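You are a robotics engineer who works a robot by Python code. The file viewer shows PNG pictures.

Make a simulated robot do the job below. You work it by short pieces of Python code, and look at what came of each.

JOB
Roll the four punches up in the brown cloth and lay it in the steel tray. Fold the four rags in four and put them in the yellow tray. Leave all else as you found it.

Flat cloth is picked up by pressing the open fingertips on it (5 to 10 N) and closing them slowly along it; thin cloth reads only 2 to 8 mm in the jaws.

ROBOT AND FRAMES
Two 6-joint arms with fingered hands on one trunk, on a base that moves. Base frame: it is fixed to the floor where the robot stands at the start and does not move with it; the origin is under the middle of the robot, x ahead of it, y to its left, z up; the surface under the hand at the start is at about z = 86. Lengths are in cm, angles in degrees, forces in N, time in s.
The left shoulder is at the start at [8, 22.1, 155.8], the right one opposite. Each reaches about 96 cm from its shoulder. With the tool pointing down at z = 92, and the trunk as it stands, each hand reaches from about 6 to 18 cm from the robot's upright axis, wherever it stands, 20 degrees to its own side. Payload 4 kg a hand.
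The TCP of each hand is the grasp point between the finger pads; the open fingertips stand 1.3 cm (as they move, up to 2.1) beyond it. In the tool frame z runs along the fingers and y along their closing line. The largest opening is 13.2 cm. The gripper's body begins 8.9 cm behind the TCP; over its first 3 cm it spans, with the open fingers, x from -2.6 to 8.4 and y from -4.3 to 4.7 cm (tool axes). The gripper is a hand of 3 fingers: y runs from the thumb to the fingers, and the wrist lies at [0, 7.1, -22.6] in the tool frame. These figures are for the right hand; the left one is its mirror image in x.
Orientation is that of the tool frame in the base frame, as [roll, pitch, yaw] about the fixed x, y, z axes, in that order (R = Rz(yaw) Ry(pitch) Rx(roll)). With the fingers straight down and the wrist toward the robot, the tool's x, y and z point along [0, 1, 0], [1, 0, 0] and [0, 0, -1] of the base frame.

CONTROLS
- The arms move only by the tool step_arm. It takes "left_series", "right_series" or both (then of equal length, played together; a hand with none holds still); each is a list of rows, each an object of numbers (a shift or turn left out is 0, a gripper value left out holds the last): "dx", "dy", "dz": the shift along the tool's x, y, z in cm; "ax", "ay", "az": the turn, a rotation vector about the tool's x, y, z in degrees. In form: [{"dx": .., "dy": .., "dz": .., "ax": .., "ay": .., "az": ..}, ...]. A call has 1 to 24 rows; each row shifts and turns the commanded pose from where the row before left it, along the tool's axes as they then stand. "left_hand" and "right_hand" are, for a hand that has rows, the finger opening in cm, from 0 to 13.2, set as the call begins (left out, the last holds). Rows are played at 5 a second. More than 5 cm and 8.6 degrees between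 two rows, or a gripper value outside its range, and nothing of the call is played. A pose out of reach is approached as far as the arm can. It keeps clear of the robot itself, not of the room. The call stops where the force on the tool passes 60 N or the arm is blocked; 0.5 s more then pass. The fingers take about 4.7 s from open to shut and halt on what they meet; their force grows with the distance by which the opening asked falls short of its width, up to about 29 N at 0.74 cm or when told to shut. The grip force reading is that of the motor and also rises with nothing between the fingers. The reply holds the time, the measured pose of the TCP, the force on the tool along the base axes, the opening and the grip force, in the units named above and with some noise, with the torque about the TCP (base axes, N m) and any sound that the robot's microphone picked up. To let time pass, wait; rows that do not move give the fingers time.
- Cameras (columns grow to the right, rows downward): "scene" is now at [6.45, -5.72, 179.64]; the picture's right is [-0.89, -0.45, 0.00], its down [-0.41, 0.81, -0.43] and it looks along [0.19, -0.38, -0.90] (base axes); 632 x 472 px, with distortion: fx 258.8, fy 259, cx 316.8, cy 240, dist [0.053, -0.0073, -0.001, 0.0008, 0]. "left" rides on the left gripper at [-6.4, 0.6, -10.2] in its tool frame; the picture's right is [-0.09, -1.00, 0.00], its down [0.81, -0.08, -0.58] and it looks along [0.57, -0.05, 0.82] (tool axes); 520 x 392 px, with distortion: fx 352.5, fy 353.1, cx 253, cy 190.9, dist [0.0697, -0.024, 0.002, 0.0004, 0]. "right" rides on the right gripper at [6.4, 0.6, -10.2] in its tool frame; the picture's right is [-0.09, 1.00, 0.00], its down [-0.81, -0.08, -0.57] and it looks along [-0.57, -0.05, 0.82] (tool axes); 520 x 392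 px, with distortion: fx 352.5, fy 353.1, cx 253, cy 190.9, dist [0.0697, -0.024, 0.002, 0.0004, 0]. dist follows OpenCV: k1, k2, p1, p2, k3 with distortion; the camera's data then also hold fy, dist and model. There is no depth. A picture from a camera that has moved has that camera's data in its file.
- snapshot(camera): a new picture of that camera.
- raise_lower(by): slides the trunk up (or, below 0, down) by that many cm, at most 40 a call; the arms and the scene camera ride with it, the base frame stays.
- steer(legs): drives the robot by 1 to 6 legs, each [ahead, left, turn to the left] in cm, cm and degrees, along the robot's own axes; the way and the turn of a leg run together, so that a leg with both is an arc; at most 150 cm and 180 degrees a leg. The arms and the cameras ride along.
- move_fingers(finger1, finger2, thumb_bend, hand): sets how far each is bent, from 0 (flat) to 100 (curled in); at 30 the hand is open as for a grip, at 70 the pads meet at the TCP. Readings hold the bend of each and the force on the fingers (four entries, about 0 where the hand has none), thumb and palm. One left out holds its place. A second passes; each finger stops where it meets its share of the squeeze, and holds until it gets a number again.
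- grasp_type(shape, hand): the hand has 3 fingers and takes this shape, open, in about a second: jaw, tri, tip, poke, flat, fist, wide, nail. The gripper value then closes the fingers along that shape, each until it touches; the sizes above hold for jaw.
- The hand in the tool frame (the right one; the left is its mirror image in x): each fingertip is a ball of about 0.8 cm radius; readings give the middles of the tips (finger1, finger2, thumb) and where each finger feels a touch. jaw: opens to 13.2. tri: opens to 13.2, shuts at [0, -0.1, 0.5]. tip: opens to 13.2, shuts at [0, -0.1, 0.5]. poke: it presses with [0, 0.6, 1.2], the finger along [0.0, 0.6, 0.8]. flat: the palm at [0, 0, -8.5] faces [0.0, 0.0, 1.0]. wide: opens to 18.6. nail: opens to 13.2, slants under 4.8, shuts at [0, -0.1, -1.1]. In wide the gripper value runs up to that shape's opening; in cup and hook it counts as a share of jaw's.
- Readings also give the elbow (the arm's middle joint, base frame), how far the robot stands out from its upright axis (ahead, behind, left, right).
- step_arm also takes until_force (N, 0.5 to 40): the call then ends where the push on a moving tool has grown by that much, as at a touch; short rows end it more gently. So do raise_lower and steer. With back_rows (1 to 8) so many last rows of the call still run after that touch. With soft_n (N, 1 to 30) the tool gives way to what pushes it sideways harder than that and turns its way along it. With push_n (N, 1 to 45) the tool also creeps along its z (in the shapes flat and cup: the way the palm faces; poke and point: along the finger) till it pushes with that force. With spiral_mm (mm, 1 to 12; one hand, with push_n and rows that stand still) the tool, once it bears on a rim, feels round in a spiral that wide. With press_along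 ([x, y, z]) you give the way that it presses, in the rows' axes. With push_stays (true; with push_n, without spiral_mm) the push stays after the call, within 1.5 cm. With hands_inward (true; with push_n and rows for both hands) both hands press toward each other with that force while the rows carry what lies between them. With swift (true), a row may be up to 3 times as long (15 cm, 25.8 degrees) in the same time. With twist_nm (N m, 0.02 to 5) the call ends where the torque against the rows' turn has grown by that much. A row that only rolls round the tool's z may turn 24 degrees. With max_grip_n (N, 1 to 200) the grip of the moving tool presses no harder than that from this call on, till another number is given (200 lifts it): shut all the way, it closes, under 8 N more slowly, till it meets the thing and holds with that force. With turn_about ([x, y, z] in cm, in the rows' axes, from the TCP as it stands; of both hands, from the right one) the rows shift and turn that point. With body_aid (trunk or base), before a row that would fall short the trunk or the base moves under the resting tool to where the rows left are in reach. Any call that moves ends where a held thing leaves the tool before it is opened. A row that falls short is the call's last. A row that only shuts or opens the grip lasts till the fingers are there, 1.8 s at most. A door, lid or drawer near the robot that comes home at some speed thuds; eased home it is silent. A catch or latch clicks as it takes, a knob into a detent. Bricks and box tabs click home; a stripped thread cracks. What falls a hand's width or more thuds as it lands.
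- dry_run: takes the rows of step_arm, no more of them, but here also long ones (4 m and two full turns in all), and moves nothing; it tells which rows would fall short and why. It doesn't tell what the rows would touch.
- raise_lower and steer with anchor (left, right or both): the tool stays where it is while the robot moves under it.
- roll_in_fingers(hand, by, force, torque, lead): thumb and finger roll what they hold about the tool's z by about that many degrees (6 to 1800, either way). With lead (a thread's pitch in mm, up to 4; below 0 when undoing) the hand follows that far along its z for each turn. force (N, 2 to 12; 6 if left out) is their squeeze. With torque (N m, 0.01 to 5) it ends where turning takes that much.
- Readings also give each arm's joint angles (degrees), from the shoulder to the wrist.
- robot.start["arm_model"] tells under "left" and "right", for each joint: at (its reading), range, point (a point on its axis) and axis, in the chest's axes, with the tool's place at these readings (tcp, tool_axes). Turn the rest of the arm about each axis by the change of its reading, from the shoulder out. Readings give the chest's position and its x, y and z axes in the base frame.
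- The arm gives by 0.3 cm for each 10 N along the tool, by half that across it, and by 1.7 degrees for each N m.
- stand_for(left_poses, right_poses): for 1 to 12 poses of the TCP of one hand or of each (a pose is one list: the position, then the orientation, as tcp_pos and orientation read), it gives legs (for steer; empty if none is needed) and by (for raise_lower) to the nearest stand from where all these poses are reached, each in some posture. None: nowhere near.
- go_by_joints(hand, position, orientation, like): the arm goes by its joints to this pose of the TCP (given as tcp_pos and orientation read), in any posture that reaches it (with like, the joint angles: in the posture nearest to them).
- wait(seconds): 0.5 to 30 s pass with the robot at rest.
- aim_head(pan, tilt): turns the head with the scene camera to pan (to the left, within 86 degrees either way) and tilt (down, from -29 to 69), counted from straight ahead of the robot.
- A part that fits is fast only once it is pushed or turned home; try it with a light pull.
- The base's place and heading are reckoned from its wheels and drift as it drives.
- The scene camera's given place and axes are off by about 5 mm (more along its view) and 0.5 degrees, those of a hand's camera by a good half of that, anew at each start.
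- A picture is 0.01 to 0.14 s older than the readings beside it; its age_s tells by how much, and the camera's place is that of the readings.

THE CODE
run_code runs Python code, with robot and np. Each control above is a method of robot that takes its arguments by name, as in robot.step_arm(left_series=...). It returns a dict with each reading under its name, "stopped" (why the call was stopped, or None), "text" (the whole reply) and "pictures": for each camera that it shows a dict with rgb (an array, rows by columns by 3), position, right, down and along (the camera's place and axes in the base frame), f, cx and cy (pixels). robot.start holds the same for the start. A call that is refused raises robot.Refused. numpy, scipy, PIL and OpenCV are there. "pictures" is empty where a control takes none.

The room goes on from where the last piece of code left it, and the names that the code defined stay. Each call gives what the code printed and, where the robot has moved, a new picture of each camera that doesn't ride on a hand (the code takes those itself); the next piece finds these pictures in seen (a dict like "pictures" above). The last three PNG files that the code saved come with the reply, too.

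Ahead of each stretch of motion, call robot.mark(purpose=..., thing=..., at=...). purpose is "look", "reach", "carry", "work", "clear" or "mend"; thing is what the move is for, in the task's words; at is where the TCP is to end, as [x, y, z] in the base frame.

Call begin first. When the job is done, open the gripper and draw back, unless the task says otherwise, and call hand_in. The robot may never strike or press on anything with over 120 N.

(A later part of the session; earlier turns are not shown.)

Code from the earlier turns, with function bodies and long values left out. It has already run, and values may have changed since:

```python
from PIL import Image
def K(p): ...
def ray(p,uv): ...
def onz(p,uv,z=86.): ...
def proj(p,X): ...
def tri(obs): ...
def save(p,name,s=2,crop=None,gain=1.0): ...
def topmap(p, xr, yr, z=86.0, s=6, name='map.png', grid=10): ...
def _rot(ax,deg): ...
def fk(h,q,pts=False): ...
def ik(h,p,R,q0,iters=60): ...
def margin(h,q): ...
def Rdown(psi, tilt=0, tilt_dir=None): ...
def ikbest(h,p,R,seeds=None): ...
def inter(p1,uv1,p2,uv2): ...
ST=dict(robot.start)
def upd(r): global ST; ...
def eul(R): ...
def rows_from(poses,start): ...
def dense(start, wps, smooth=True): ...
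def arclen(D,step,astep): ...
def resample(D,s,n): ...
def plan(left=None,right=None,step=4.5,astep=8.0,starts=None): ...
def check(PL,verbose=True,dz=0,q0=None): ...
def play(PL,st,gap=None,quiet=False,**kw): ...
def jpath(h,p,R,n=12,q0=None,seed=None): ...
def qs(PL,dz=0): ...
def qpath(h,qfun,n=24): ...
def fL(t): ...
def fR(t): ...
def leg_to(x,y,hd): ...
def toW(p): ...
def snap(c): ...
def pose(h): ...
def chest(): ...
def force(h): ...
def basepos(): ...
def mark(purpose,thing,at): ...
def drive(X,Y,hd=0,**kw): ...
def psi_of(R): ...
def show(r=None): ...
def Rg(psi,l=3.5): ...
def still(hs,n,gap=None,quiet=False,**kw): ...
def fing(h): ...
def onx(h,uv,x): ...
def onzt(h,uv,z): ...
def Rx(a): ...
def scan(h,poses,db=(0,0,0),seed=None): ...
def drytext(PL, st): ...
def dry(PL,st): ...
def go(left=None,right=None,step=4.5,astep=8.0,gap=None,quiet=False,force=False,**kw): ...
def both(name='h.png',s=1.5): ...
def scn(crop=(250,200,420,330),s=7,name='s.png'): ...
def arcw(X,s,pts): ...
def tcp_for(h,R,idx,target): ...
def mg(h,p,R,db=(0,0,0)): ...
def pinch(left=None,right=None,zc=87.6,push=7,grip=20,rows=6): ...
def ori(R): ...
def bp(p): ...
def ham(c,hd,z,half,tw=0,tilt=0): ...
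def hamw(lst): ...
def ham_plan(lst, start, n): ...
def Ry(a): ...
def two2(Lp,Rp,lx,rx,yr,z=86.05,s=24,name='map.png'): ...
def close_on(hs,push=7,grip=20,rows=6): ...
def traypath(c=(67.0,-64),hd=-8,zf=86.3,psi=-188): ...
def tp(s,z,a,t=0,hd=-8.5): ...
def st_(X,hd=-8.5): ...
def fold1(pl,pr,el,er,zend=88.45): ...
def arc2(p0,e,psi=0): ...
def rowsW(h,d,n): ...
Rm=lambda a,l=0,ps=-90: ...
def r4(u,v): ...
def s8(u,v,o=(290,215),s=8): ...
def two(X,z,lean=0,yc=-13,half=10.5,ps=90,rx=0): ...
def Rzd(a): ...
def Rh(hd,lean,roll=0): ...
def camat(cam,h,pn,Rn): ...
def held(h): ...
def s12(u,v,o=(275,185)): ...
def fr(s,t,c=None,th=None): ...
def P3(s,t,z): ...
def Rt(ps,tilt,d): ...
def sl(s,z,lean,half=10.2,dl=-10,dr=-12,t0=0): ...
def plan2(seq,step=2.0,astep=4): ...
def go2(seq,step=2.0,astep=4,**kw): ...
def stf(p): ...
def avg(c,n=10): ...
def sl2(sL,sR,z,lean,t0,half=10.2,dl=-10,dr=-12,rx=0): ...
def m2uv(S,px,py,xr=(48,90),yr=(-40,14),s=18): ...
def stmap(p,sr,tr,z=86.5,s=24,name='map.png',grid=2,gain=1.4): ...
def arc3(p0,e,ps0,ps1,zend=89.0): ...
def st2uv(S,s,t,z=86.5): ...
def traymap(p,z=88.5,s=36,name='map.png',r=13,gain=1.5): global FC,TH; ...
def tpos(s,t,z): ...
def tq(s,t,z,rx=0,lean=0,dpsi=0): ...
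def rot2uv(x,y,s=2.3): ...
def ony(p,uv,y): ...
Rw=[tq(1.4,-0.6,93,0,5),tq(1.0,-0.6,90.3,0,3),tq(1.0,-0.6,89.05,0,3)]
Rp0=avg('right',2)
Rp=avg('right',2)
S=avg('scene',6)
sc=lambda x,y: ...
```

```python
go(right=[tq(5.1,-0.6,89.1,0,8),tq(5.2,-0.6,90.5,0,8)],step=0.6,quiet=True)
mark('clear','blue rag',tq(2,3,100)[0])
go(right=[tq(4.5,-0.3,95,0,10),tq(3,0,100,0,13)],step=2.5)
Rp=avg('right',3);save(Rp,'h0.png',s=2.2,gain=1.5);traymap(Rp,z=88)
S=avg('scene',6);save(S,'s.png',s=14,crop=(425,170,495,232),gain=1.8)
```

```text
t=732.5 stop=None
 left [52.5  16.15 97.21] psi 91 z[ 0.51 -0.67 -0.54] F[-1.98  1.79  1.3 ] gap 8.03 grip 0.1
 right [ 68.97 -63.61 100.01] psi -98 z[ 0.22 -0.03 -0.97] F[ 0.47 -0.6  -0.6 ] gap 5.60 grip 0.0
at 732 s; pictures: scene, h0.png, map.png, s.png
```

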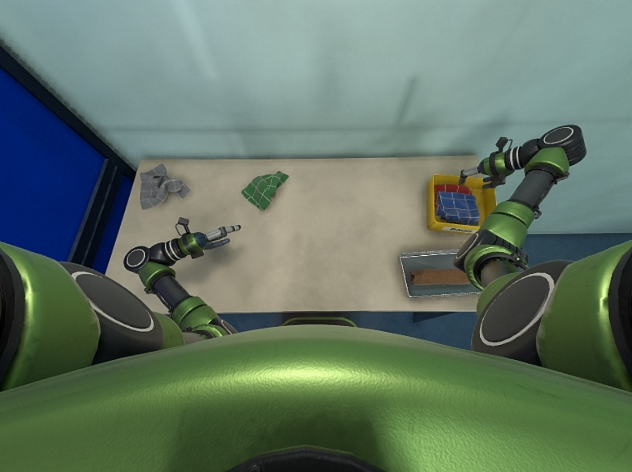

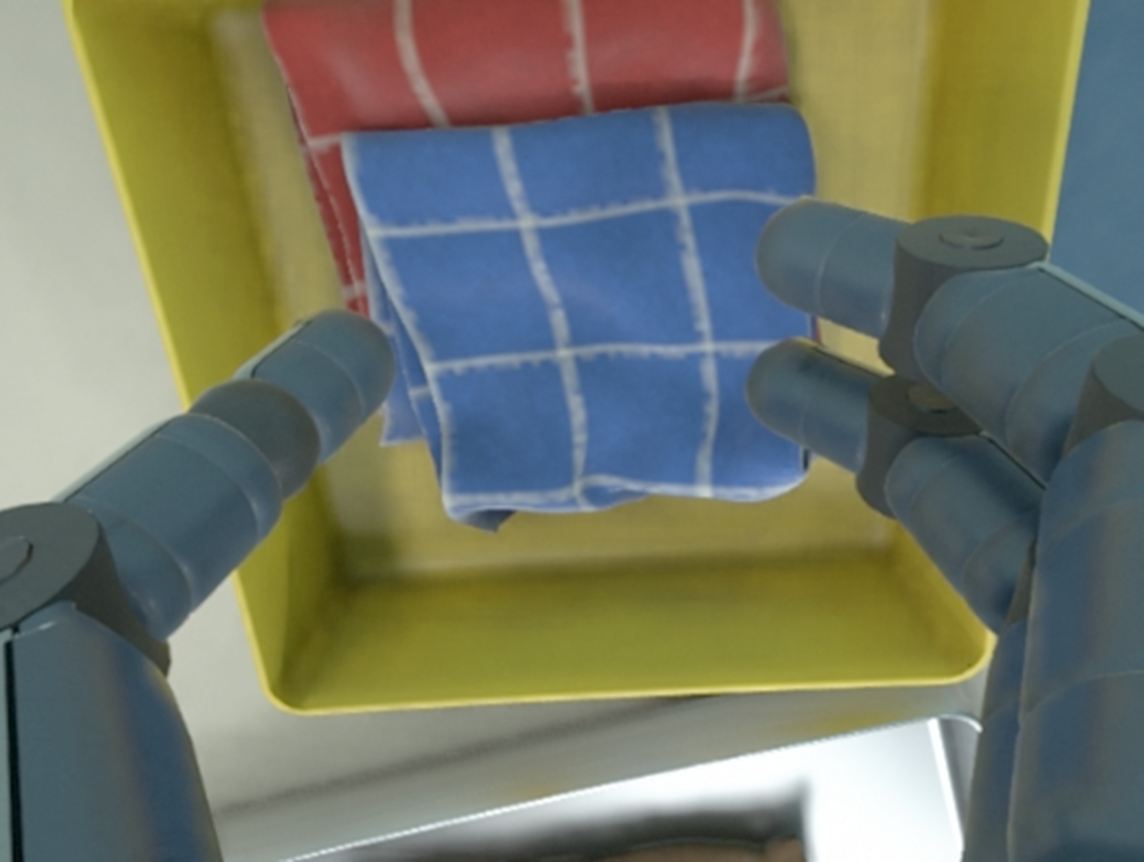

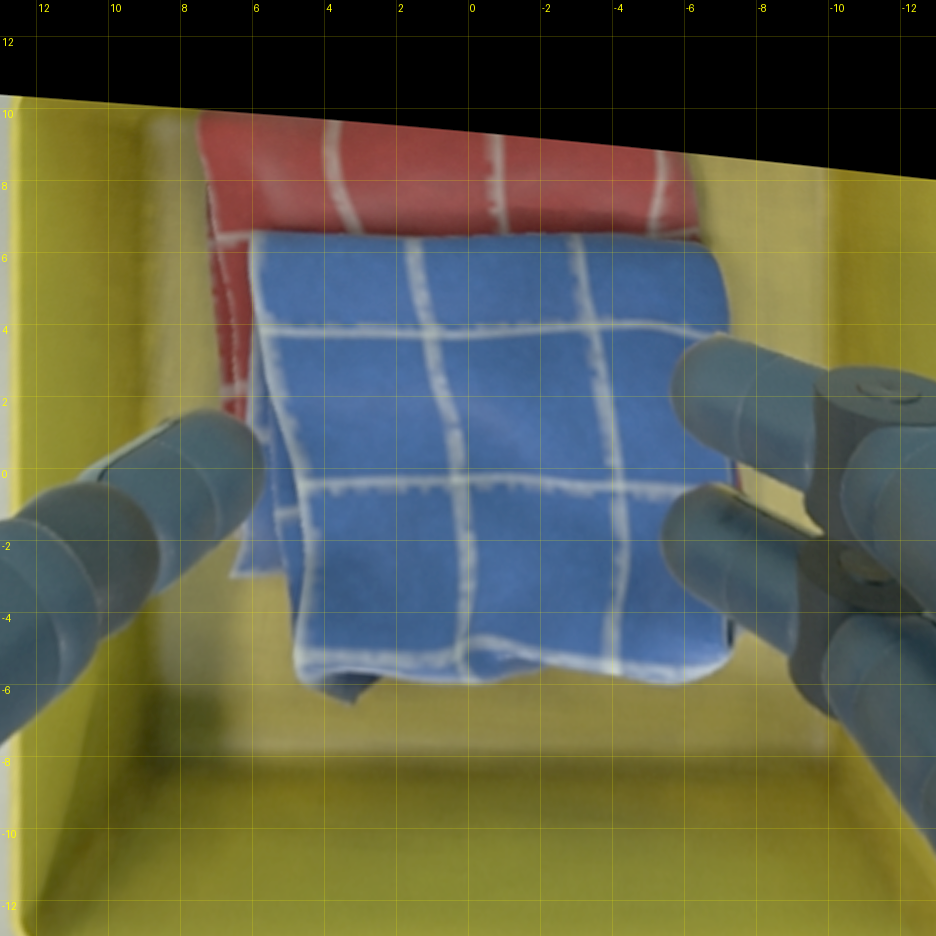

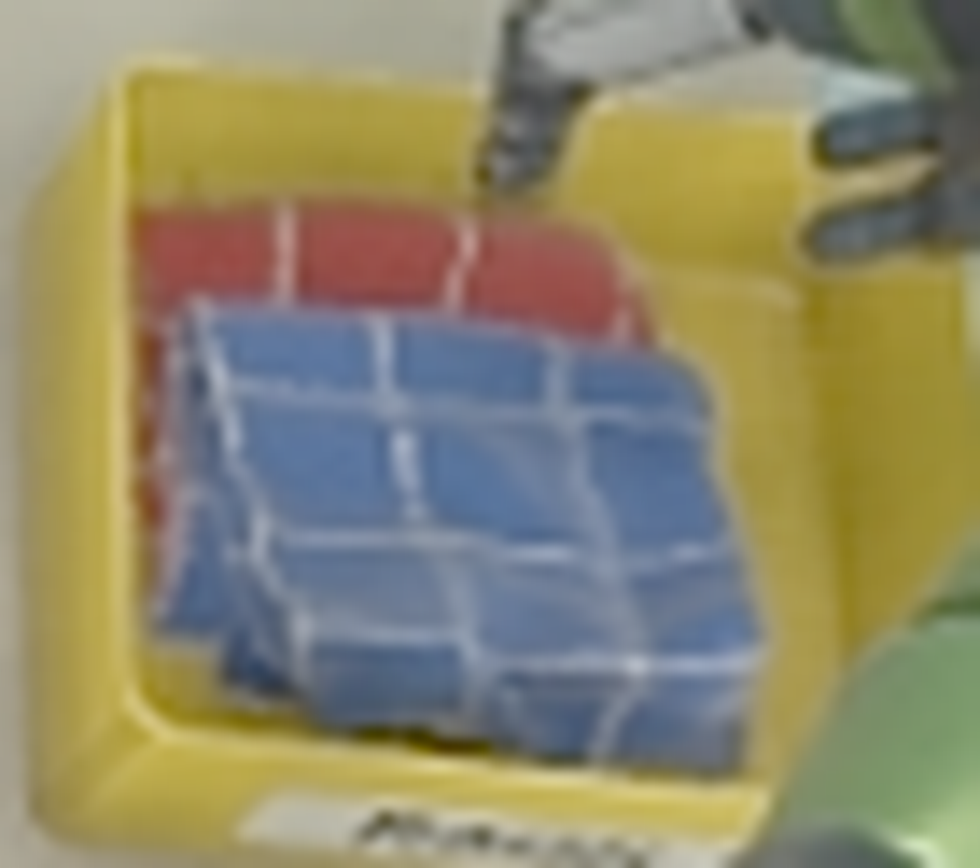

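```python
mark('work','blue rag: even out the second fold',tq(6,-0.6,89.1)[0])
go(right=[tq(2.0,-0.6,93,0,6),tq(1.8,-0.6,90.3,0,4),tq(1.8,-0.6,89.05,0,4)],step=1.8,quiet=True)
go(right=[tq(6.0,-0.6,89.1,0,9),tq(6.1,-0.6,90.5,0,9)],step=0.6,quiet=True)
mark('clear','blue rag',tq(3,0,100)[0])
go(right=[tq(5,-0.3,95,0,11),tq(3.5,0,100,0,14)],step=2.5)
Rp=avg('right',3);save(Rp,'h0.png',s=2.2,gain=1.5);traymap(Rp,z=88)
S=avg('scene',6);save(S,'s.png',s=14,crop=(425,170,495,232),gain=1.8)
```

```text
t=740.0 stop=None
 left [52.5  16.15 97.21] psi 91 z[ 0.51 -0.67 -0.54] F[-1.91  1.51  0.4 ] gap 8.03 grip 0.0
 right [ 69.51 -63.74 100.01] psi -99 z[ 0.24 -0.03 -0.97] F[ 0.35 -0.19 -0.4 ] gap 5.60 grip 0.0
at 740 s; pictures: scene, h0.png, map.png, s.png
```

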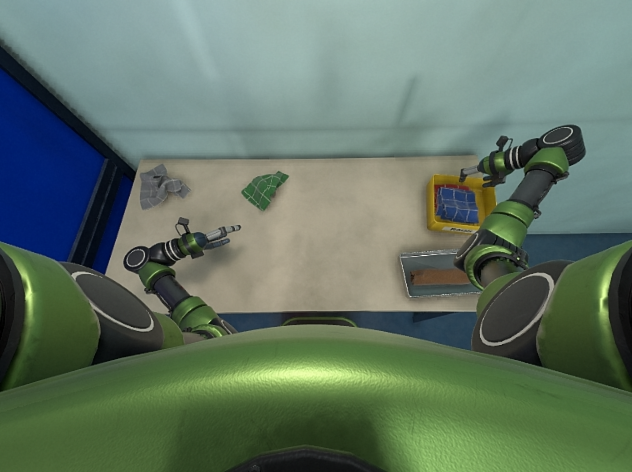

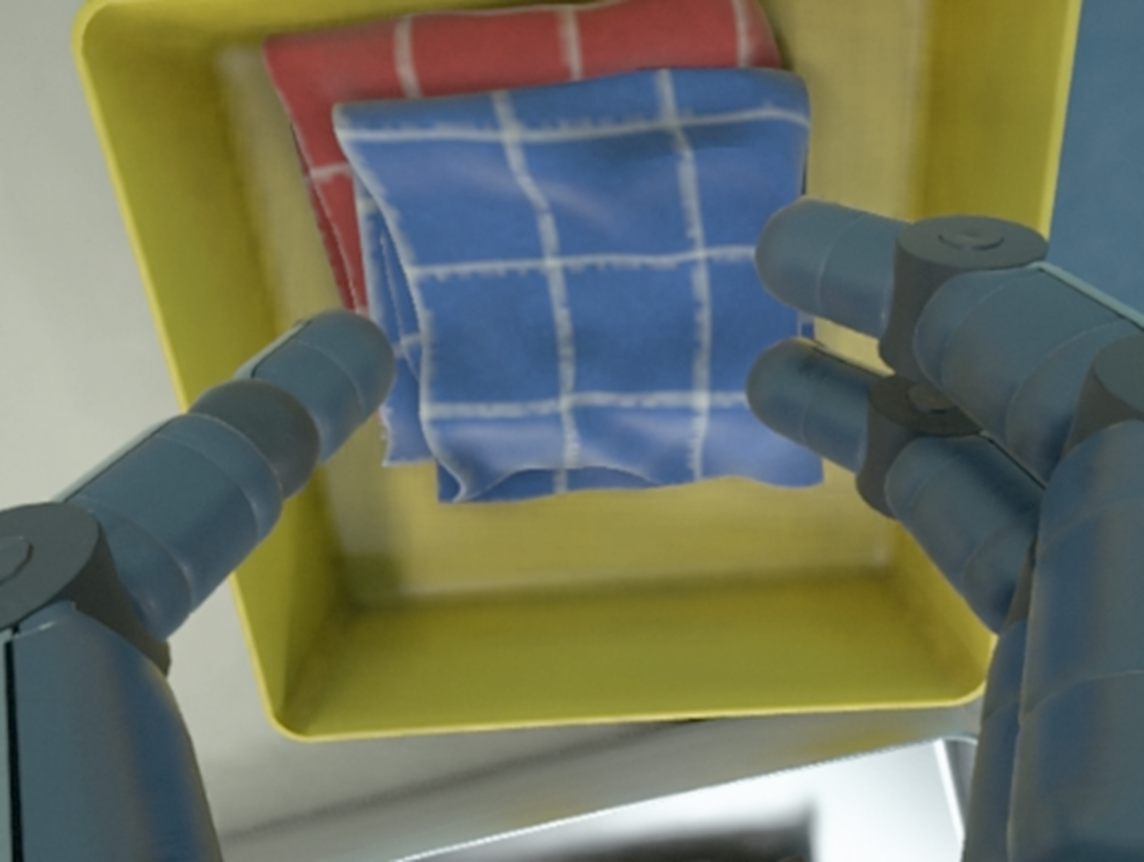

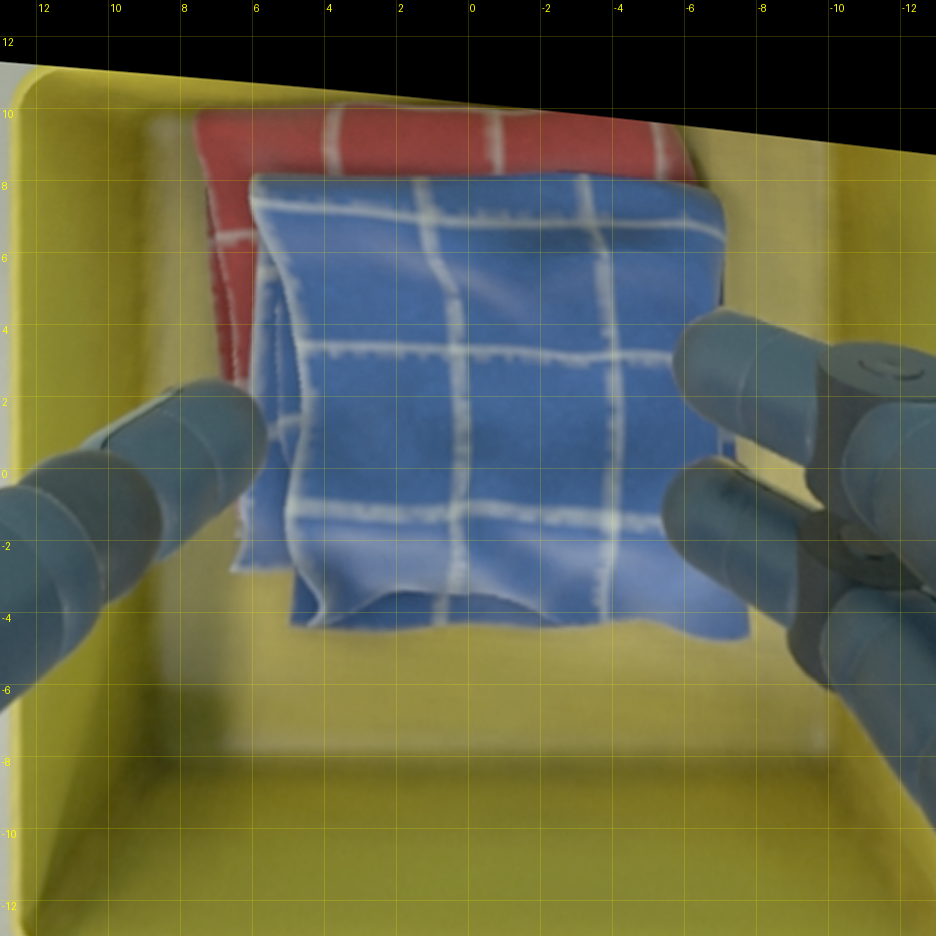

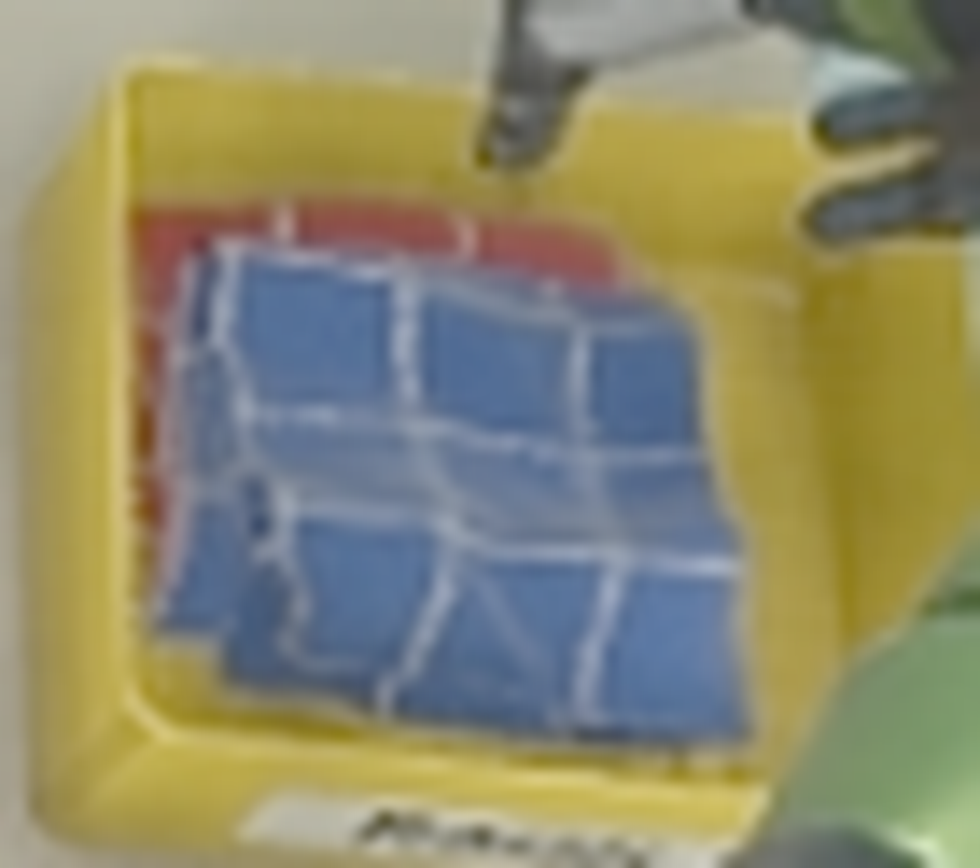

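```python
S=avg('scene',16);topmap(S,(60,90),(-6,24),z=87,s=30,name='map.png',grid=5)
im=np.array(Image.open('map.png'));Image.fromarray(np.clip(255*(im/255.)**(1/1.5),0,255).astype(np.uint8)).save('map.png')
for ps_,p_,ln,dr in [(90,[76,10,101],25,0),(90,[74,8,100],22,0),(60,[72,6,101],25,10),(120,[74,8,100],20,0)]:
    print(scan('left',[(p_,Rdown(ps_,ln,dr))],seed=np.array([0,10,0,90,40,-90,90.])))
print(chest()[0])
```

```text
['[8, 18, 89, 43, -89, 80] m26 e0.0 elb[ 33.  12. 115.]']
['[6, 16, 91, 42, -90, 83] m25 e0.0 elb[ 32.  12. 114.]']
['[0, 17, 94, 31, -107, 63] m8 e0.0 elb[ 33.  10. 114.]']
['[5, 12, 96, 39, -72, 108] m43 e0.0 elb[ 29.  11. 113.]']
[ 10.28 -11.94 149.04]
at 740 s; pictures: map.png
```

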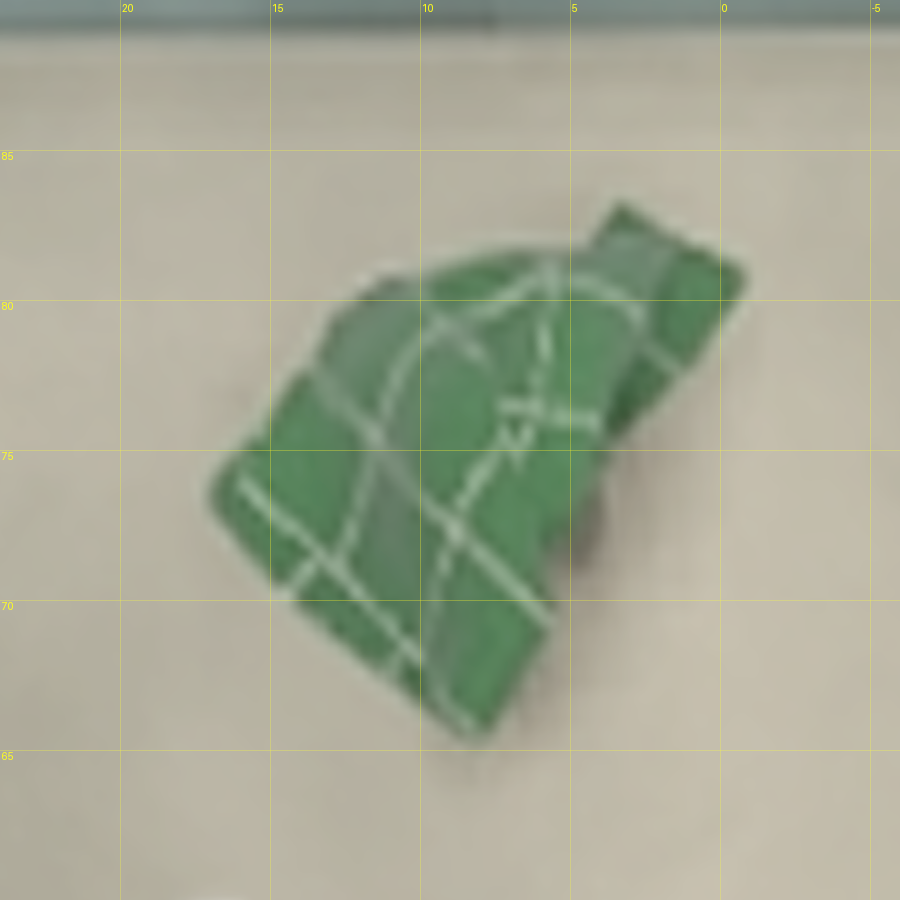

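```python
for dy in (10,14,18):
    print(dy,*scan('right',[([71.5,11,95],Rdown(-42,3,0)),([71.5,11,87.3],Rdown(-42)),([72,7,100],Rdown(-50,8,10)),([68,3,113],Rdown(-75,12,10))],db=(0,dy,0),seed=np.array([-20,30,0,60,30,-90,70.])),sep='\n')
print(basepos())
```

```text
10
[-28, 61, 7, 36, -83, 60] m5 e0.3 elb[ 48.  -8. 134.]
[-27, 56, 7, 36, -81, 58] m5 e4.9 elb[ 47.  -9. 131.]
[-22, 78, 7, 80, -115, -172] m0 e72.6 elb[ 53. -10. 145.]
[-25, 40, 86, 37, -103, -172] m0 e41.6 elb[ 42. -13. 123.]
14
[-25, 48, 34, 35, -96, 65] m19 e0.0 elb[ 45.  -7. 127.]
[-24, 58, 2, 35, -80, 53] m0 e3.7 elb[ 49.  -6. 132.]
[-19, 74, 14, 76, -115, -172] m0 e70.6 elb[ 53.  -8. 142.]
[-22, 38, 89, 39, -106, -172] m0 e42.4 elb[ 42. -10. 122.]
18
[-21, 42, 43, 35, -101, 65] m14 e0.0 elb[ 44.  -6. 124.]
[-21, 56, 3, 34, -82, 51] m1 e2.4 elb[ 49.  -4. 132.]
[-18, 77, 5, 65, -114, -172] m0 e72.4 elb[ 53.  -5. 145.]
[-18, 37, 92, 41, -109, -172] m0 e43.2 elb[ 42.  -8. 121.]
[  9.67 -12.06   0.1 ]
at 740 s; pictures: none, as the robot has not moved
```

```python
for db in [(0,14,-8),(2,12,-6),(2,14,-8)]:
    for ps_ in (-42,-55):
        print(db,ps_,*scan('right',[([71,11.5,95],Rdown(ps_,3,0)),([71,11.5,87.3],Rdown(ps_)),([72,8,96],Rdown(ps_-5,4,10))],db=db,seed=np.array([-20,30,0,60,30,-90,70.])),sep='\n')
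```

```text
(0, 14, -8)
-42
[-25, 44, 54, 37, -109, 75] m6 e0.0 elb[ 44.  -8. 117.]
[-25, 51, 27, 36, -95, 64] m20 e0.0 elb[ 46.  -7. 121.]
[-22, 41, 61, 39, -110, 78] m5 e0.0 elb[ 43. -10. 115.]
(0, 14, -8)
-55
[-25, 41, 60, 39, -103, 87] m12 e0.0 elb[ 43.  -9. 115.]
[-24, 45, 39, 39, -92, 78] m23 e0.0 elb[ 44.  -8. 117.]
[-21, 38, 66, 40, -104, 90] m11 e0.0 elb[ 42. -11. 114.]
(2, 12, -6)
-42
[-28, 42, 54, 37, -106, 76] m9 e0.0 elb[ 45.  -9. 118.]
[-27, 50, 26, 37, -92, 65] m23 e0.0 elb[ 48.  -8. 122.]
[-24, 39, 62, 39, -108, 79] m7 e0.0 elb[ 44. -11. 116.]
(2, 12, -6)
-55
[-27, 39, 60, 39, -100, 88] m15 e0.0 elb[ 43. -10. 116.]
[-27, 43, 38, 40, -89, 78] m26 e0.0 elb[ 45.  -9. 118.]
[-24, 36, 67, 40, -101, 91] m14 e0.0 elb[ 43. -12. 115.]
(2, 14, -8)
-42
[-26, 40, 61, 38, -111, 78] m4 e0.0 elb[ 44.  -8. 115.]
[-25, 44, 40, 37, -100, 69] m15 e0.0 elb[ 46.  -8. 117.]
[-22, 38, 67, 39, -112, 81] m3 e0.0 elb[ 44. -10. 114.]
(2, 14, -8)
-55
[-26, 37, 66, 40, -104, 89] m11 e0.0 elb[ 43.  -9. 114.]
[-25, 40, 48, 39, -95, 81] m20 e0.0 elb[ 44.  -9. 115.]
[-22, 35, 72, 40, -105, 92] m10 e0.0 elb[ 43. -11. 112.]
at 740 s; pictures: none, as the robot has not moved
```

```python
Rw=[([68,-45,102],Rdown(-88,16,-5)),([68,-20,102],Rdown(-65,14,5)),([70.3,-2.2,101],Rdown(-48,6,15))]
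Lw=[([50,14,107],Rx(-55)@Ry(36)@Rdown(90))]
PL,st=plan(Lw,Rw,4,8);print(drytext(PL,st));check(PL)
mark('reach','green rag: its doubled near end',[70.5,11.7,88])
go(Lw,Rw,step=4,gap={'right':3.0})
drive(9.68,2,0)
r=upd(robot.raise_lower(by=-8));show()
Ra=avg('right',4);save(Ra,'h.png',s=2.2,gain=1.4);topmap(Ra,(60,82),(2,22),z=86.6,s=40,name='map.png',grid=2)
```

```text
every row is in reach
left rows 16 min margin 0 err 0.01 maxjump 1 end q [  51.  -13.    0.  109.  103. -111.   81.]
right rows 16 min margin 5 err 0.00 maxjump 10 end q [ -25.   39.    0.   60.   38. -103.   79.]
t=744.4 stop=None
 left [ 50.    14.17 106.93] psi 90 z[ 0.59 -0.66 -0.47] F[-1.89  1.96  1.3 ] gap 8.03 grip 0.0
 right [ 70.32  -2.07 100.96] psi -48 z[ 0.1   0.03 -1.  ] F[-0.42  0.69  0.  ] gap 3.02 grip 0.0
base [10.3   1.96 -0.1 ] None
t=747.9 stop=None
 left [50.05 27.97 98.96] psi 90 z[ 0.59 -0.66 -0.47] F[-2.04  1.47  1.  ] gap 8.03 grip 0.0
 right [70.4  11.67 92.93] psi -48 z[ 0.1   0.03 -0.99] F[-0.36  1.    0.4 ] gap 3.02 grip 0.0
at 748 s; pictures: scene, h.png, map.png
```

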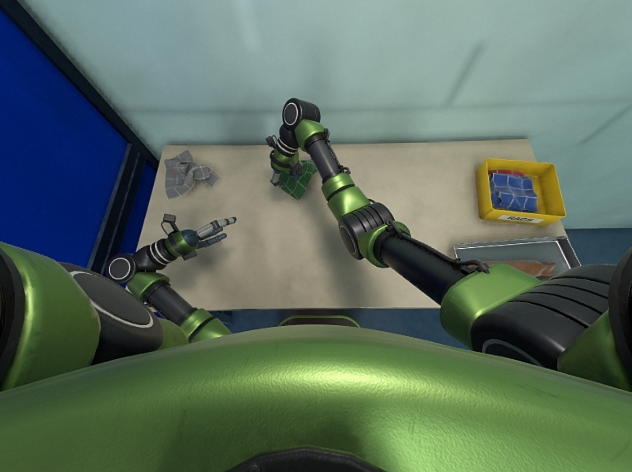

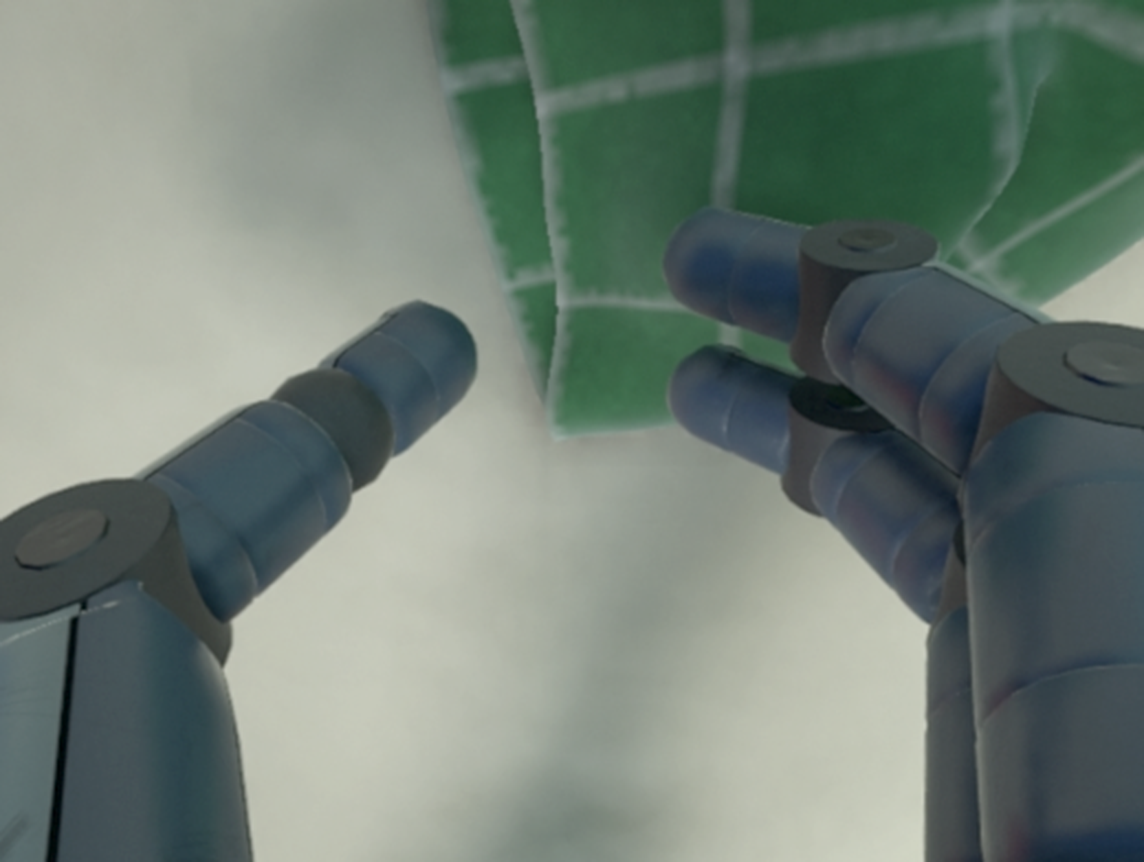

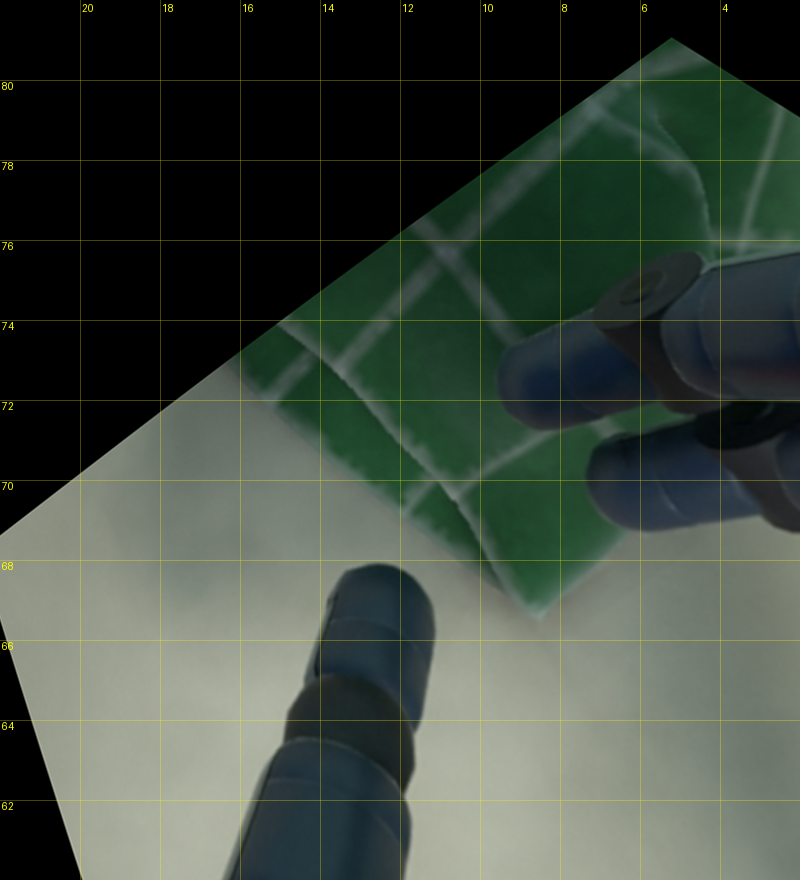

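```python
q=np.array([71.1,12.0])+2.4*np.array([np.cos(np.radians(-46)),np.sin(np.radians(-46))])
go(right=[([*q,89.0],Rdown(-46))],step=1.5,quiet=True)
Ra=avg('right',2);save(Ra,'h0.png',s=1.6,gain=1.4)
go(right=[([*q,86.9],Rdown(-46))],step=0.25,until_force=3,quiet=True)
close_on(['right'],push=7,grip=22,rows=7);print('held',held('right'))
go(right=[([q[0]+0.3,q[1]-0.6,92],Rdown(-47,1,0))],step=1.5)
S=avg('scene',6);save(S,'s.png',s=12,crop=(260,135,335,210),gain=1.6)
Lp,Rp=both();print(held('right'))
```

```text
pressed {'right': (array([72.83, 10.39, 87.99]), array([ 0.34, -0.42,  5.2 ]), [0.0, 0.0, 0.0, 0.0, 0.0, 0.0])}
t=756.0 stop=None
 left [50.01 27.95 98.98] psi 90 z[ 0.59 -0.66 -0.47] F[-2.26  1.71  1.2 ] gap 8.03 grip 0.1
 right [72.9  10.35 87.86] psi -46 z[ 0. -0. -1.] F[ 1.23 -0.46  5.4 ] gap 0.00 grip 21.8
held 0.27
t=757.3 stop=None
 left [50.04 27.96 98.97] psi 90 z[ 0.59 -0.66 -0.47] F[-2.33  1.98  1.  ] gap 8.03 grip 0.3
 right [72.91  9.59 91.68] psi -47 z[ 0.01 -0.   -1.  ] F[ 0.62 -0.12 -0.7 ] gap 0.00 grip 16.4
0.51
at 758 s; pictures: scene, h0.png, s.png, h.png
```

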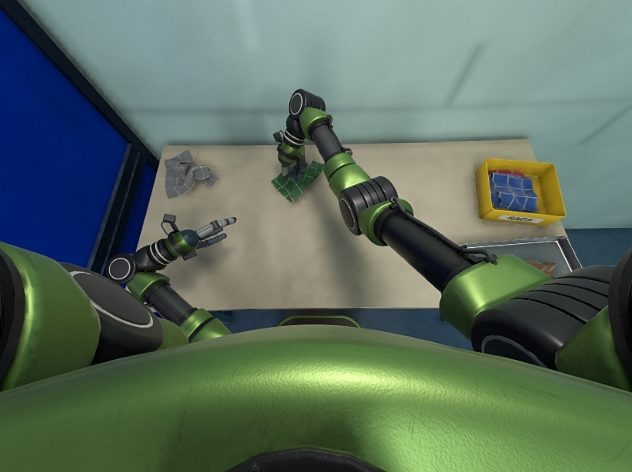

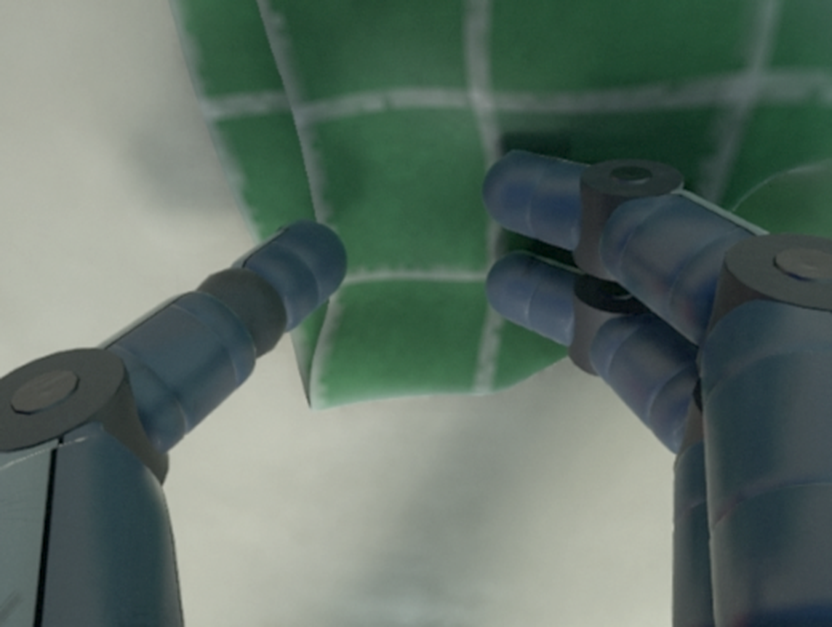

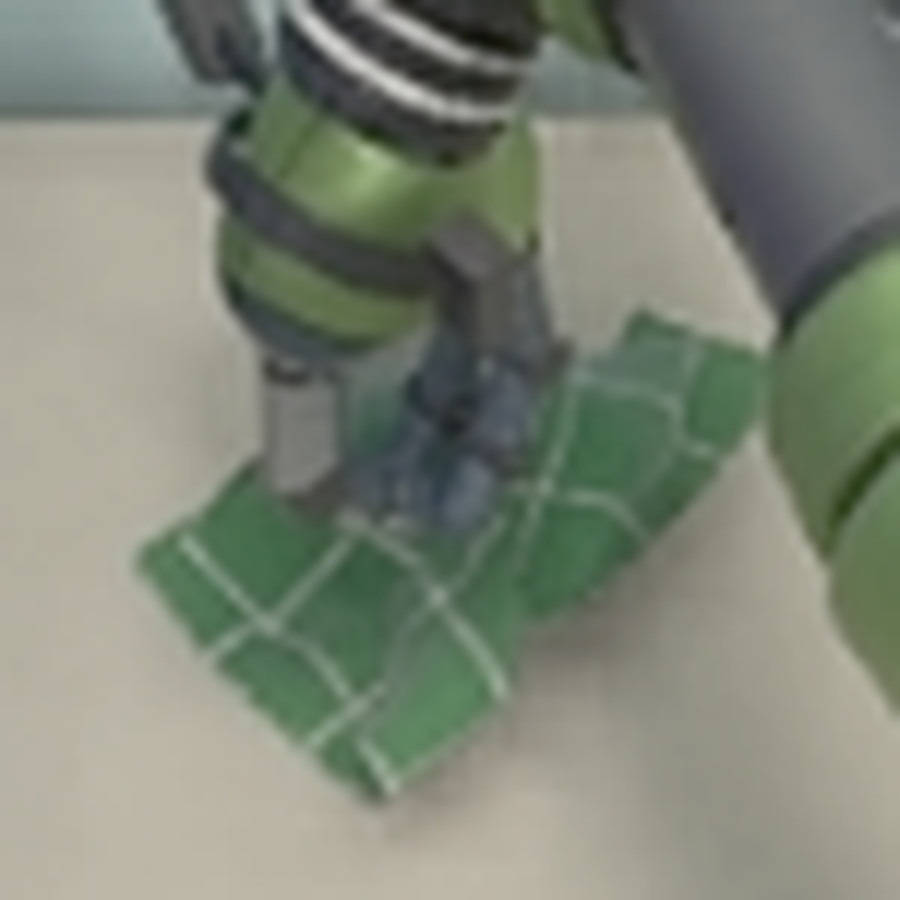

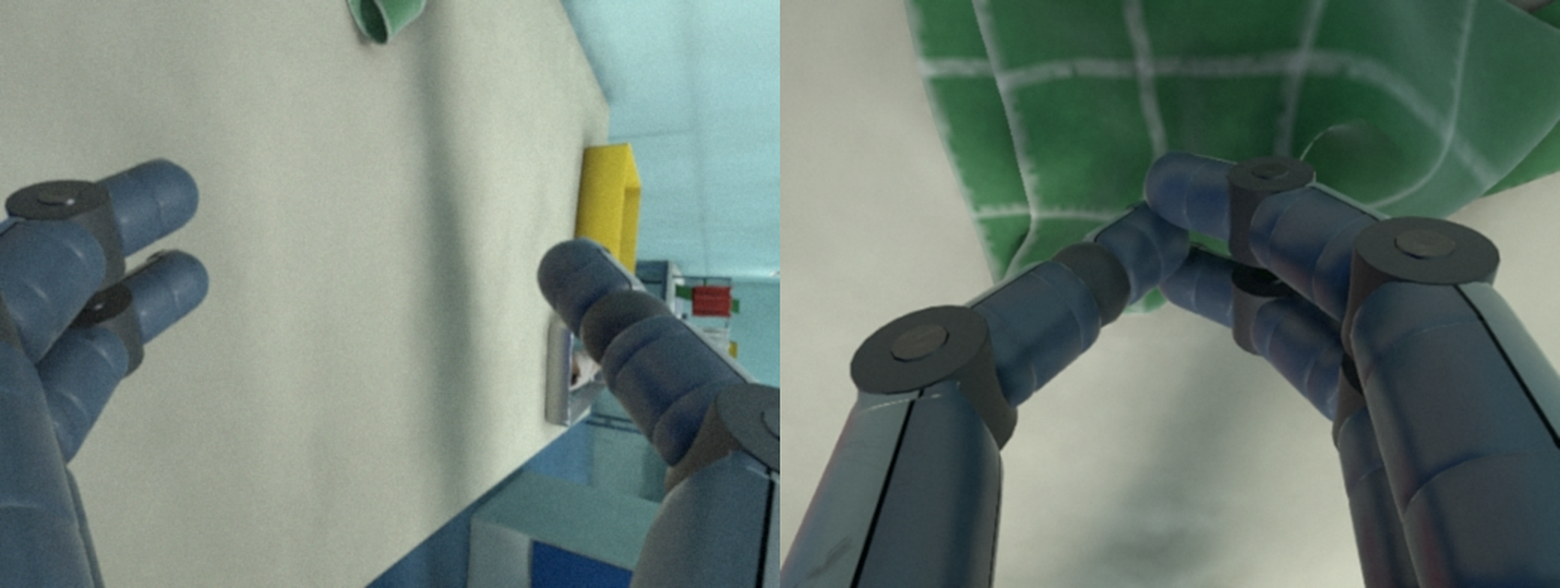

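```python
mark('mend','green rag: pinch again',[71,12,88])
go(right=[([71.2,11.8,91],Rdown(-46))],step=1.5,gap={'right':2.2});still(['right'],3,quiet=True)
Ra=avg('right',4);save(Ra,'h.png',s=2.2,gain=1.5);topmap(Ra,(60,82),(2,22),z=86.4,s=40,name='map.png',grid=2)
S=avg('scene',6);topmap(S,(60,90),(-6,24),z=86.6,s=30,name='map2.png',grid=5)
```

```text
t=759.0 stop=None
 left [50.02 27.98 98.96] psi 90 z[ 0.59 -0.66 -0.47] F[-1.99  1.56  0.1 ] gap 8.03 grip 0.1
 right [71.24 11.88 91.03] psi -46 z[ 0. -0. -1.] F[ 0.52 -0.29  0.  ] gap 2.35 grip 0.1
at 760 s; pictures: scene, h.png, map.png, map2.png
```

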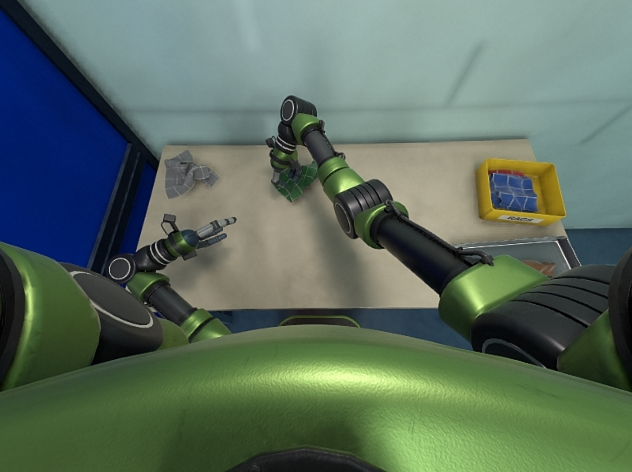

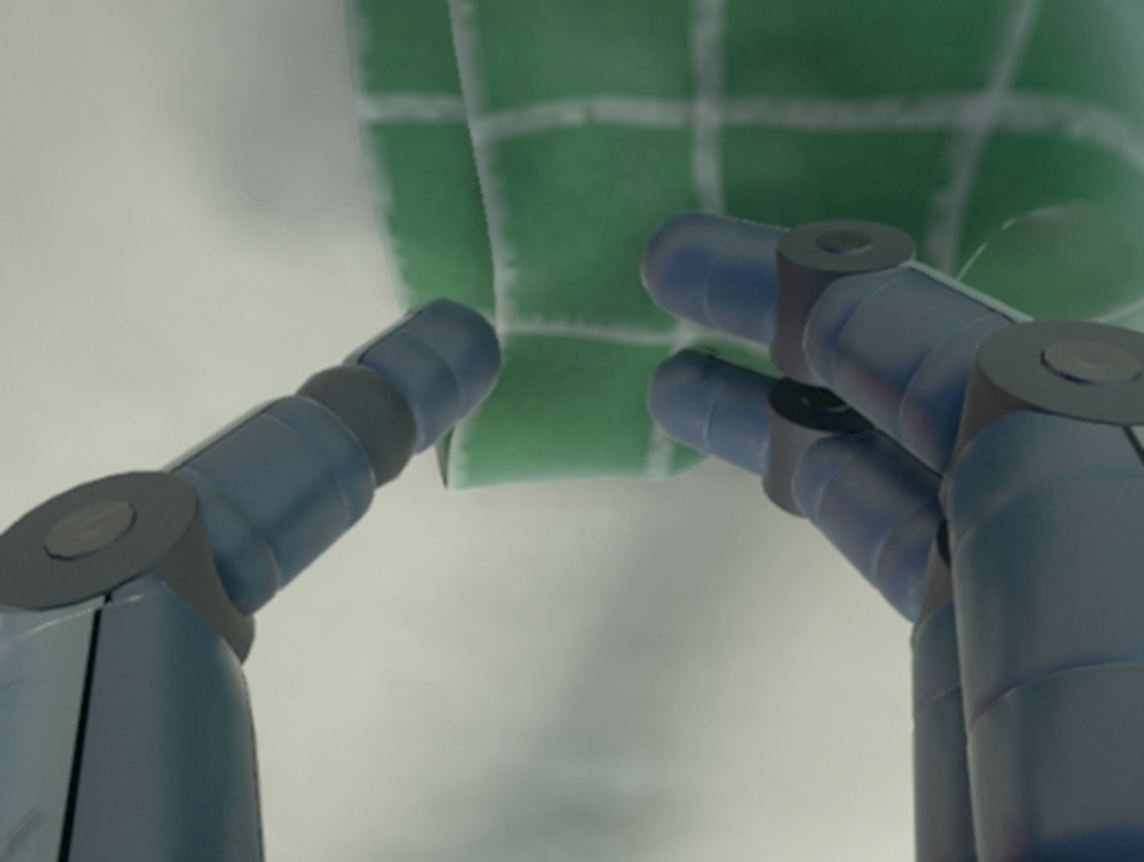

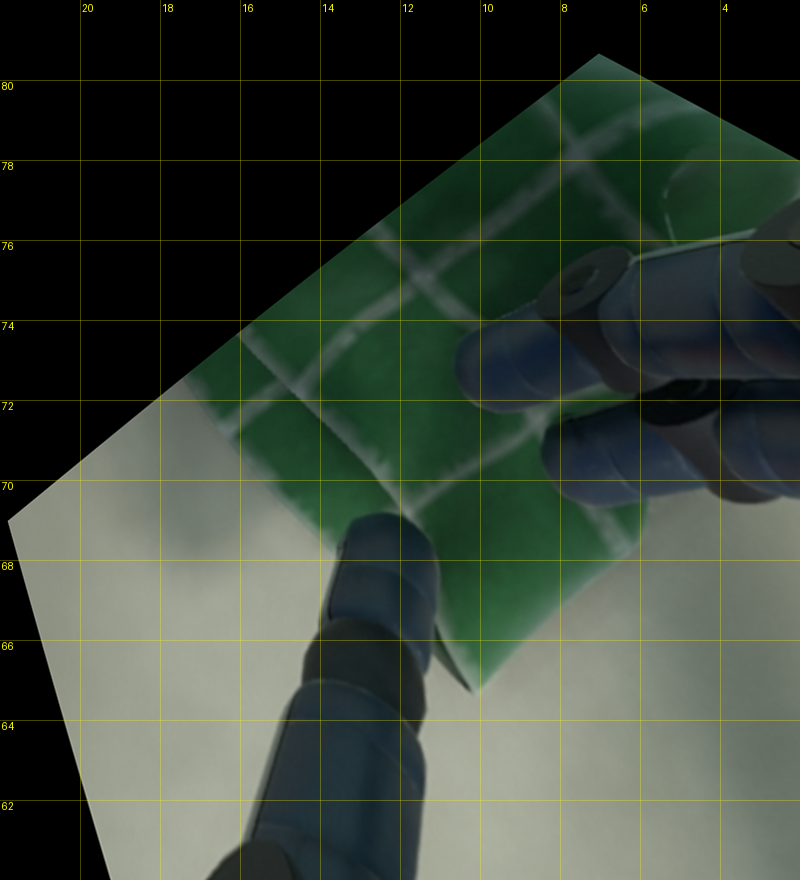

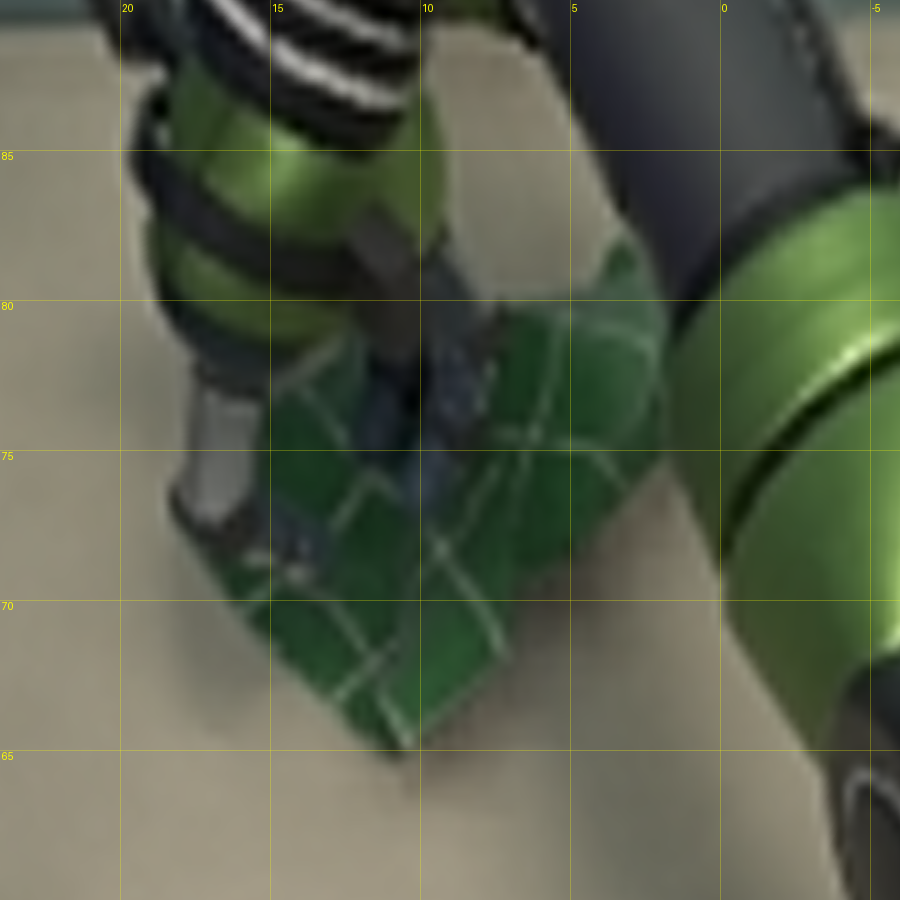

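```python
q=np.array([70.65,13.1])+2.0*np.array([np.cos(np.radians(-47)),np.sin(np.radians(-47))])
R_=Rdown(-47,2,-47)
go(right=[([*q,88.8],R_)],step=1.5,quiet=True)
go(right=[([*q,86.9],R_)],step=0.25,until_force=3,quiet=True)
still(['right'],3,push_n=7);fing('right');print(ST['torque about the TCP'] if 'torque about the TCP' in ST else [ (k,v) for k,v in ST.items() if 'torque' in k])
Ra=avg('right',2);save(Ra,'h0.png',s=2,gain=1.5)
```

```text
t=764.3 stop=None
 left [49.99 27.95 98.97] psi 90 z[ 0.59 -0.66 -0.47] F[-2.61  1.68  1.  ] gap 8.03 grip 0.0
 right [72.02 11.64 87.71] psi -47 z[ 0.03 -0.03 -1.  ] F[ 0.21 -0.23  7.  ] gap 2.32 grip 0.1
right forces [0.1, 0.1, 0.0, 0.1, 0.1, 0.0] tips [[1.22, 1.94, 0.48], [-1.19, 1.9, 0.56], [0.01, -1.97, 0.42]] bend [63.0, 64.0, 63.0] touch [None, None, [-0.07, -1.04, 1.55]]
[('left_ft_torque', [-0.04, -0.04, 0.14]), ('right_ft_torque', [-0.11, 0.14, 0.0])]
at 764 s; pictures: scene, h0.png
```

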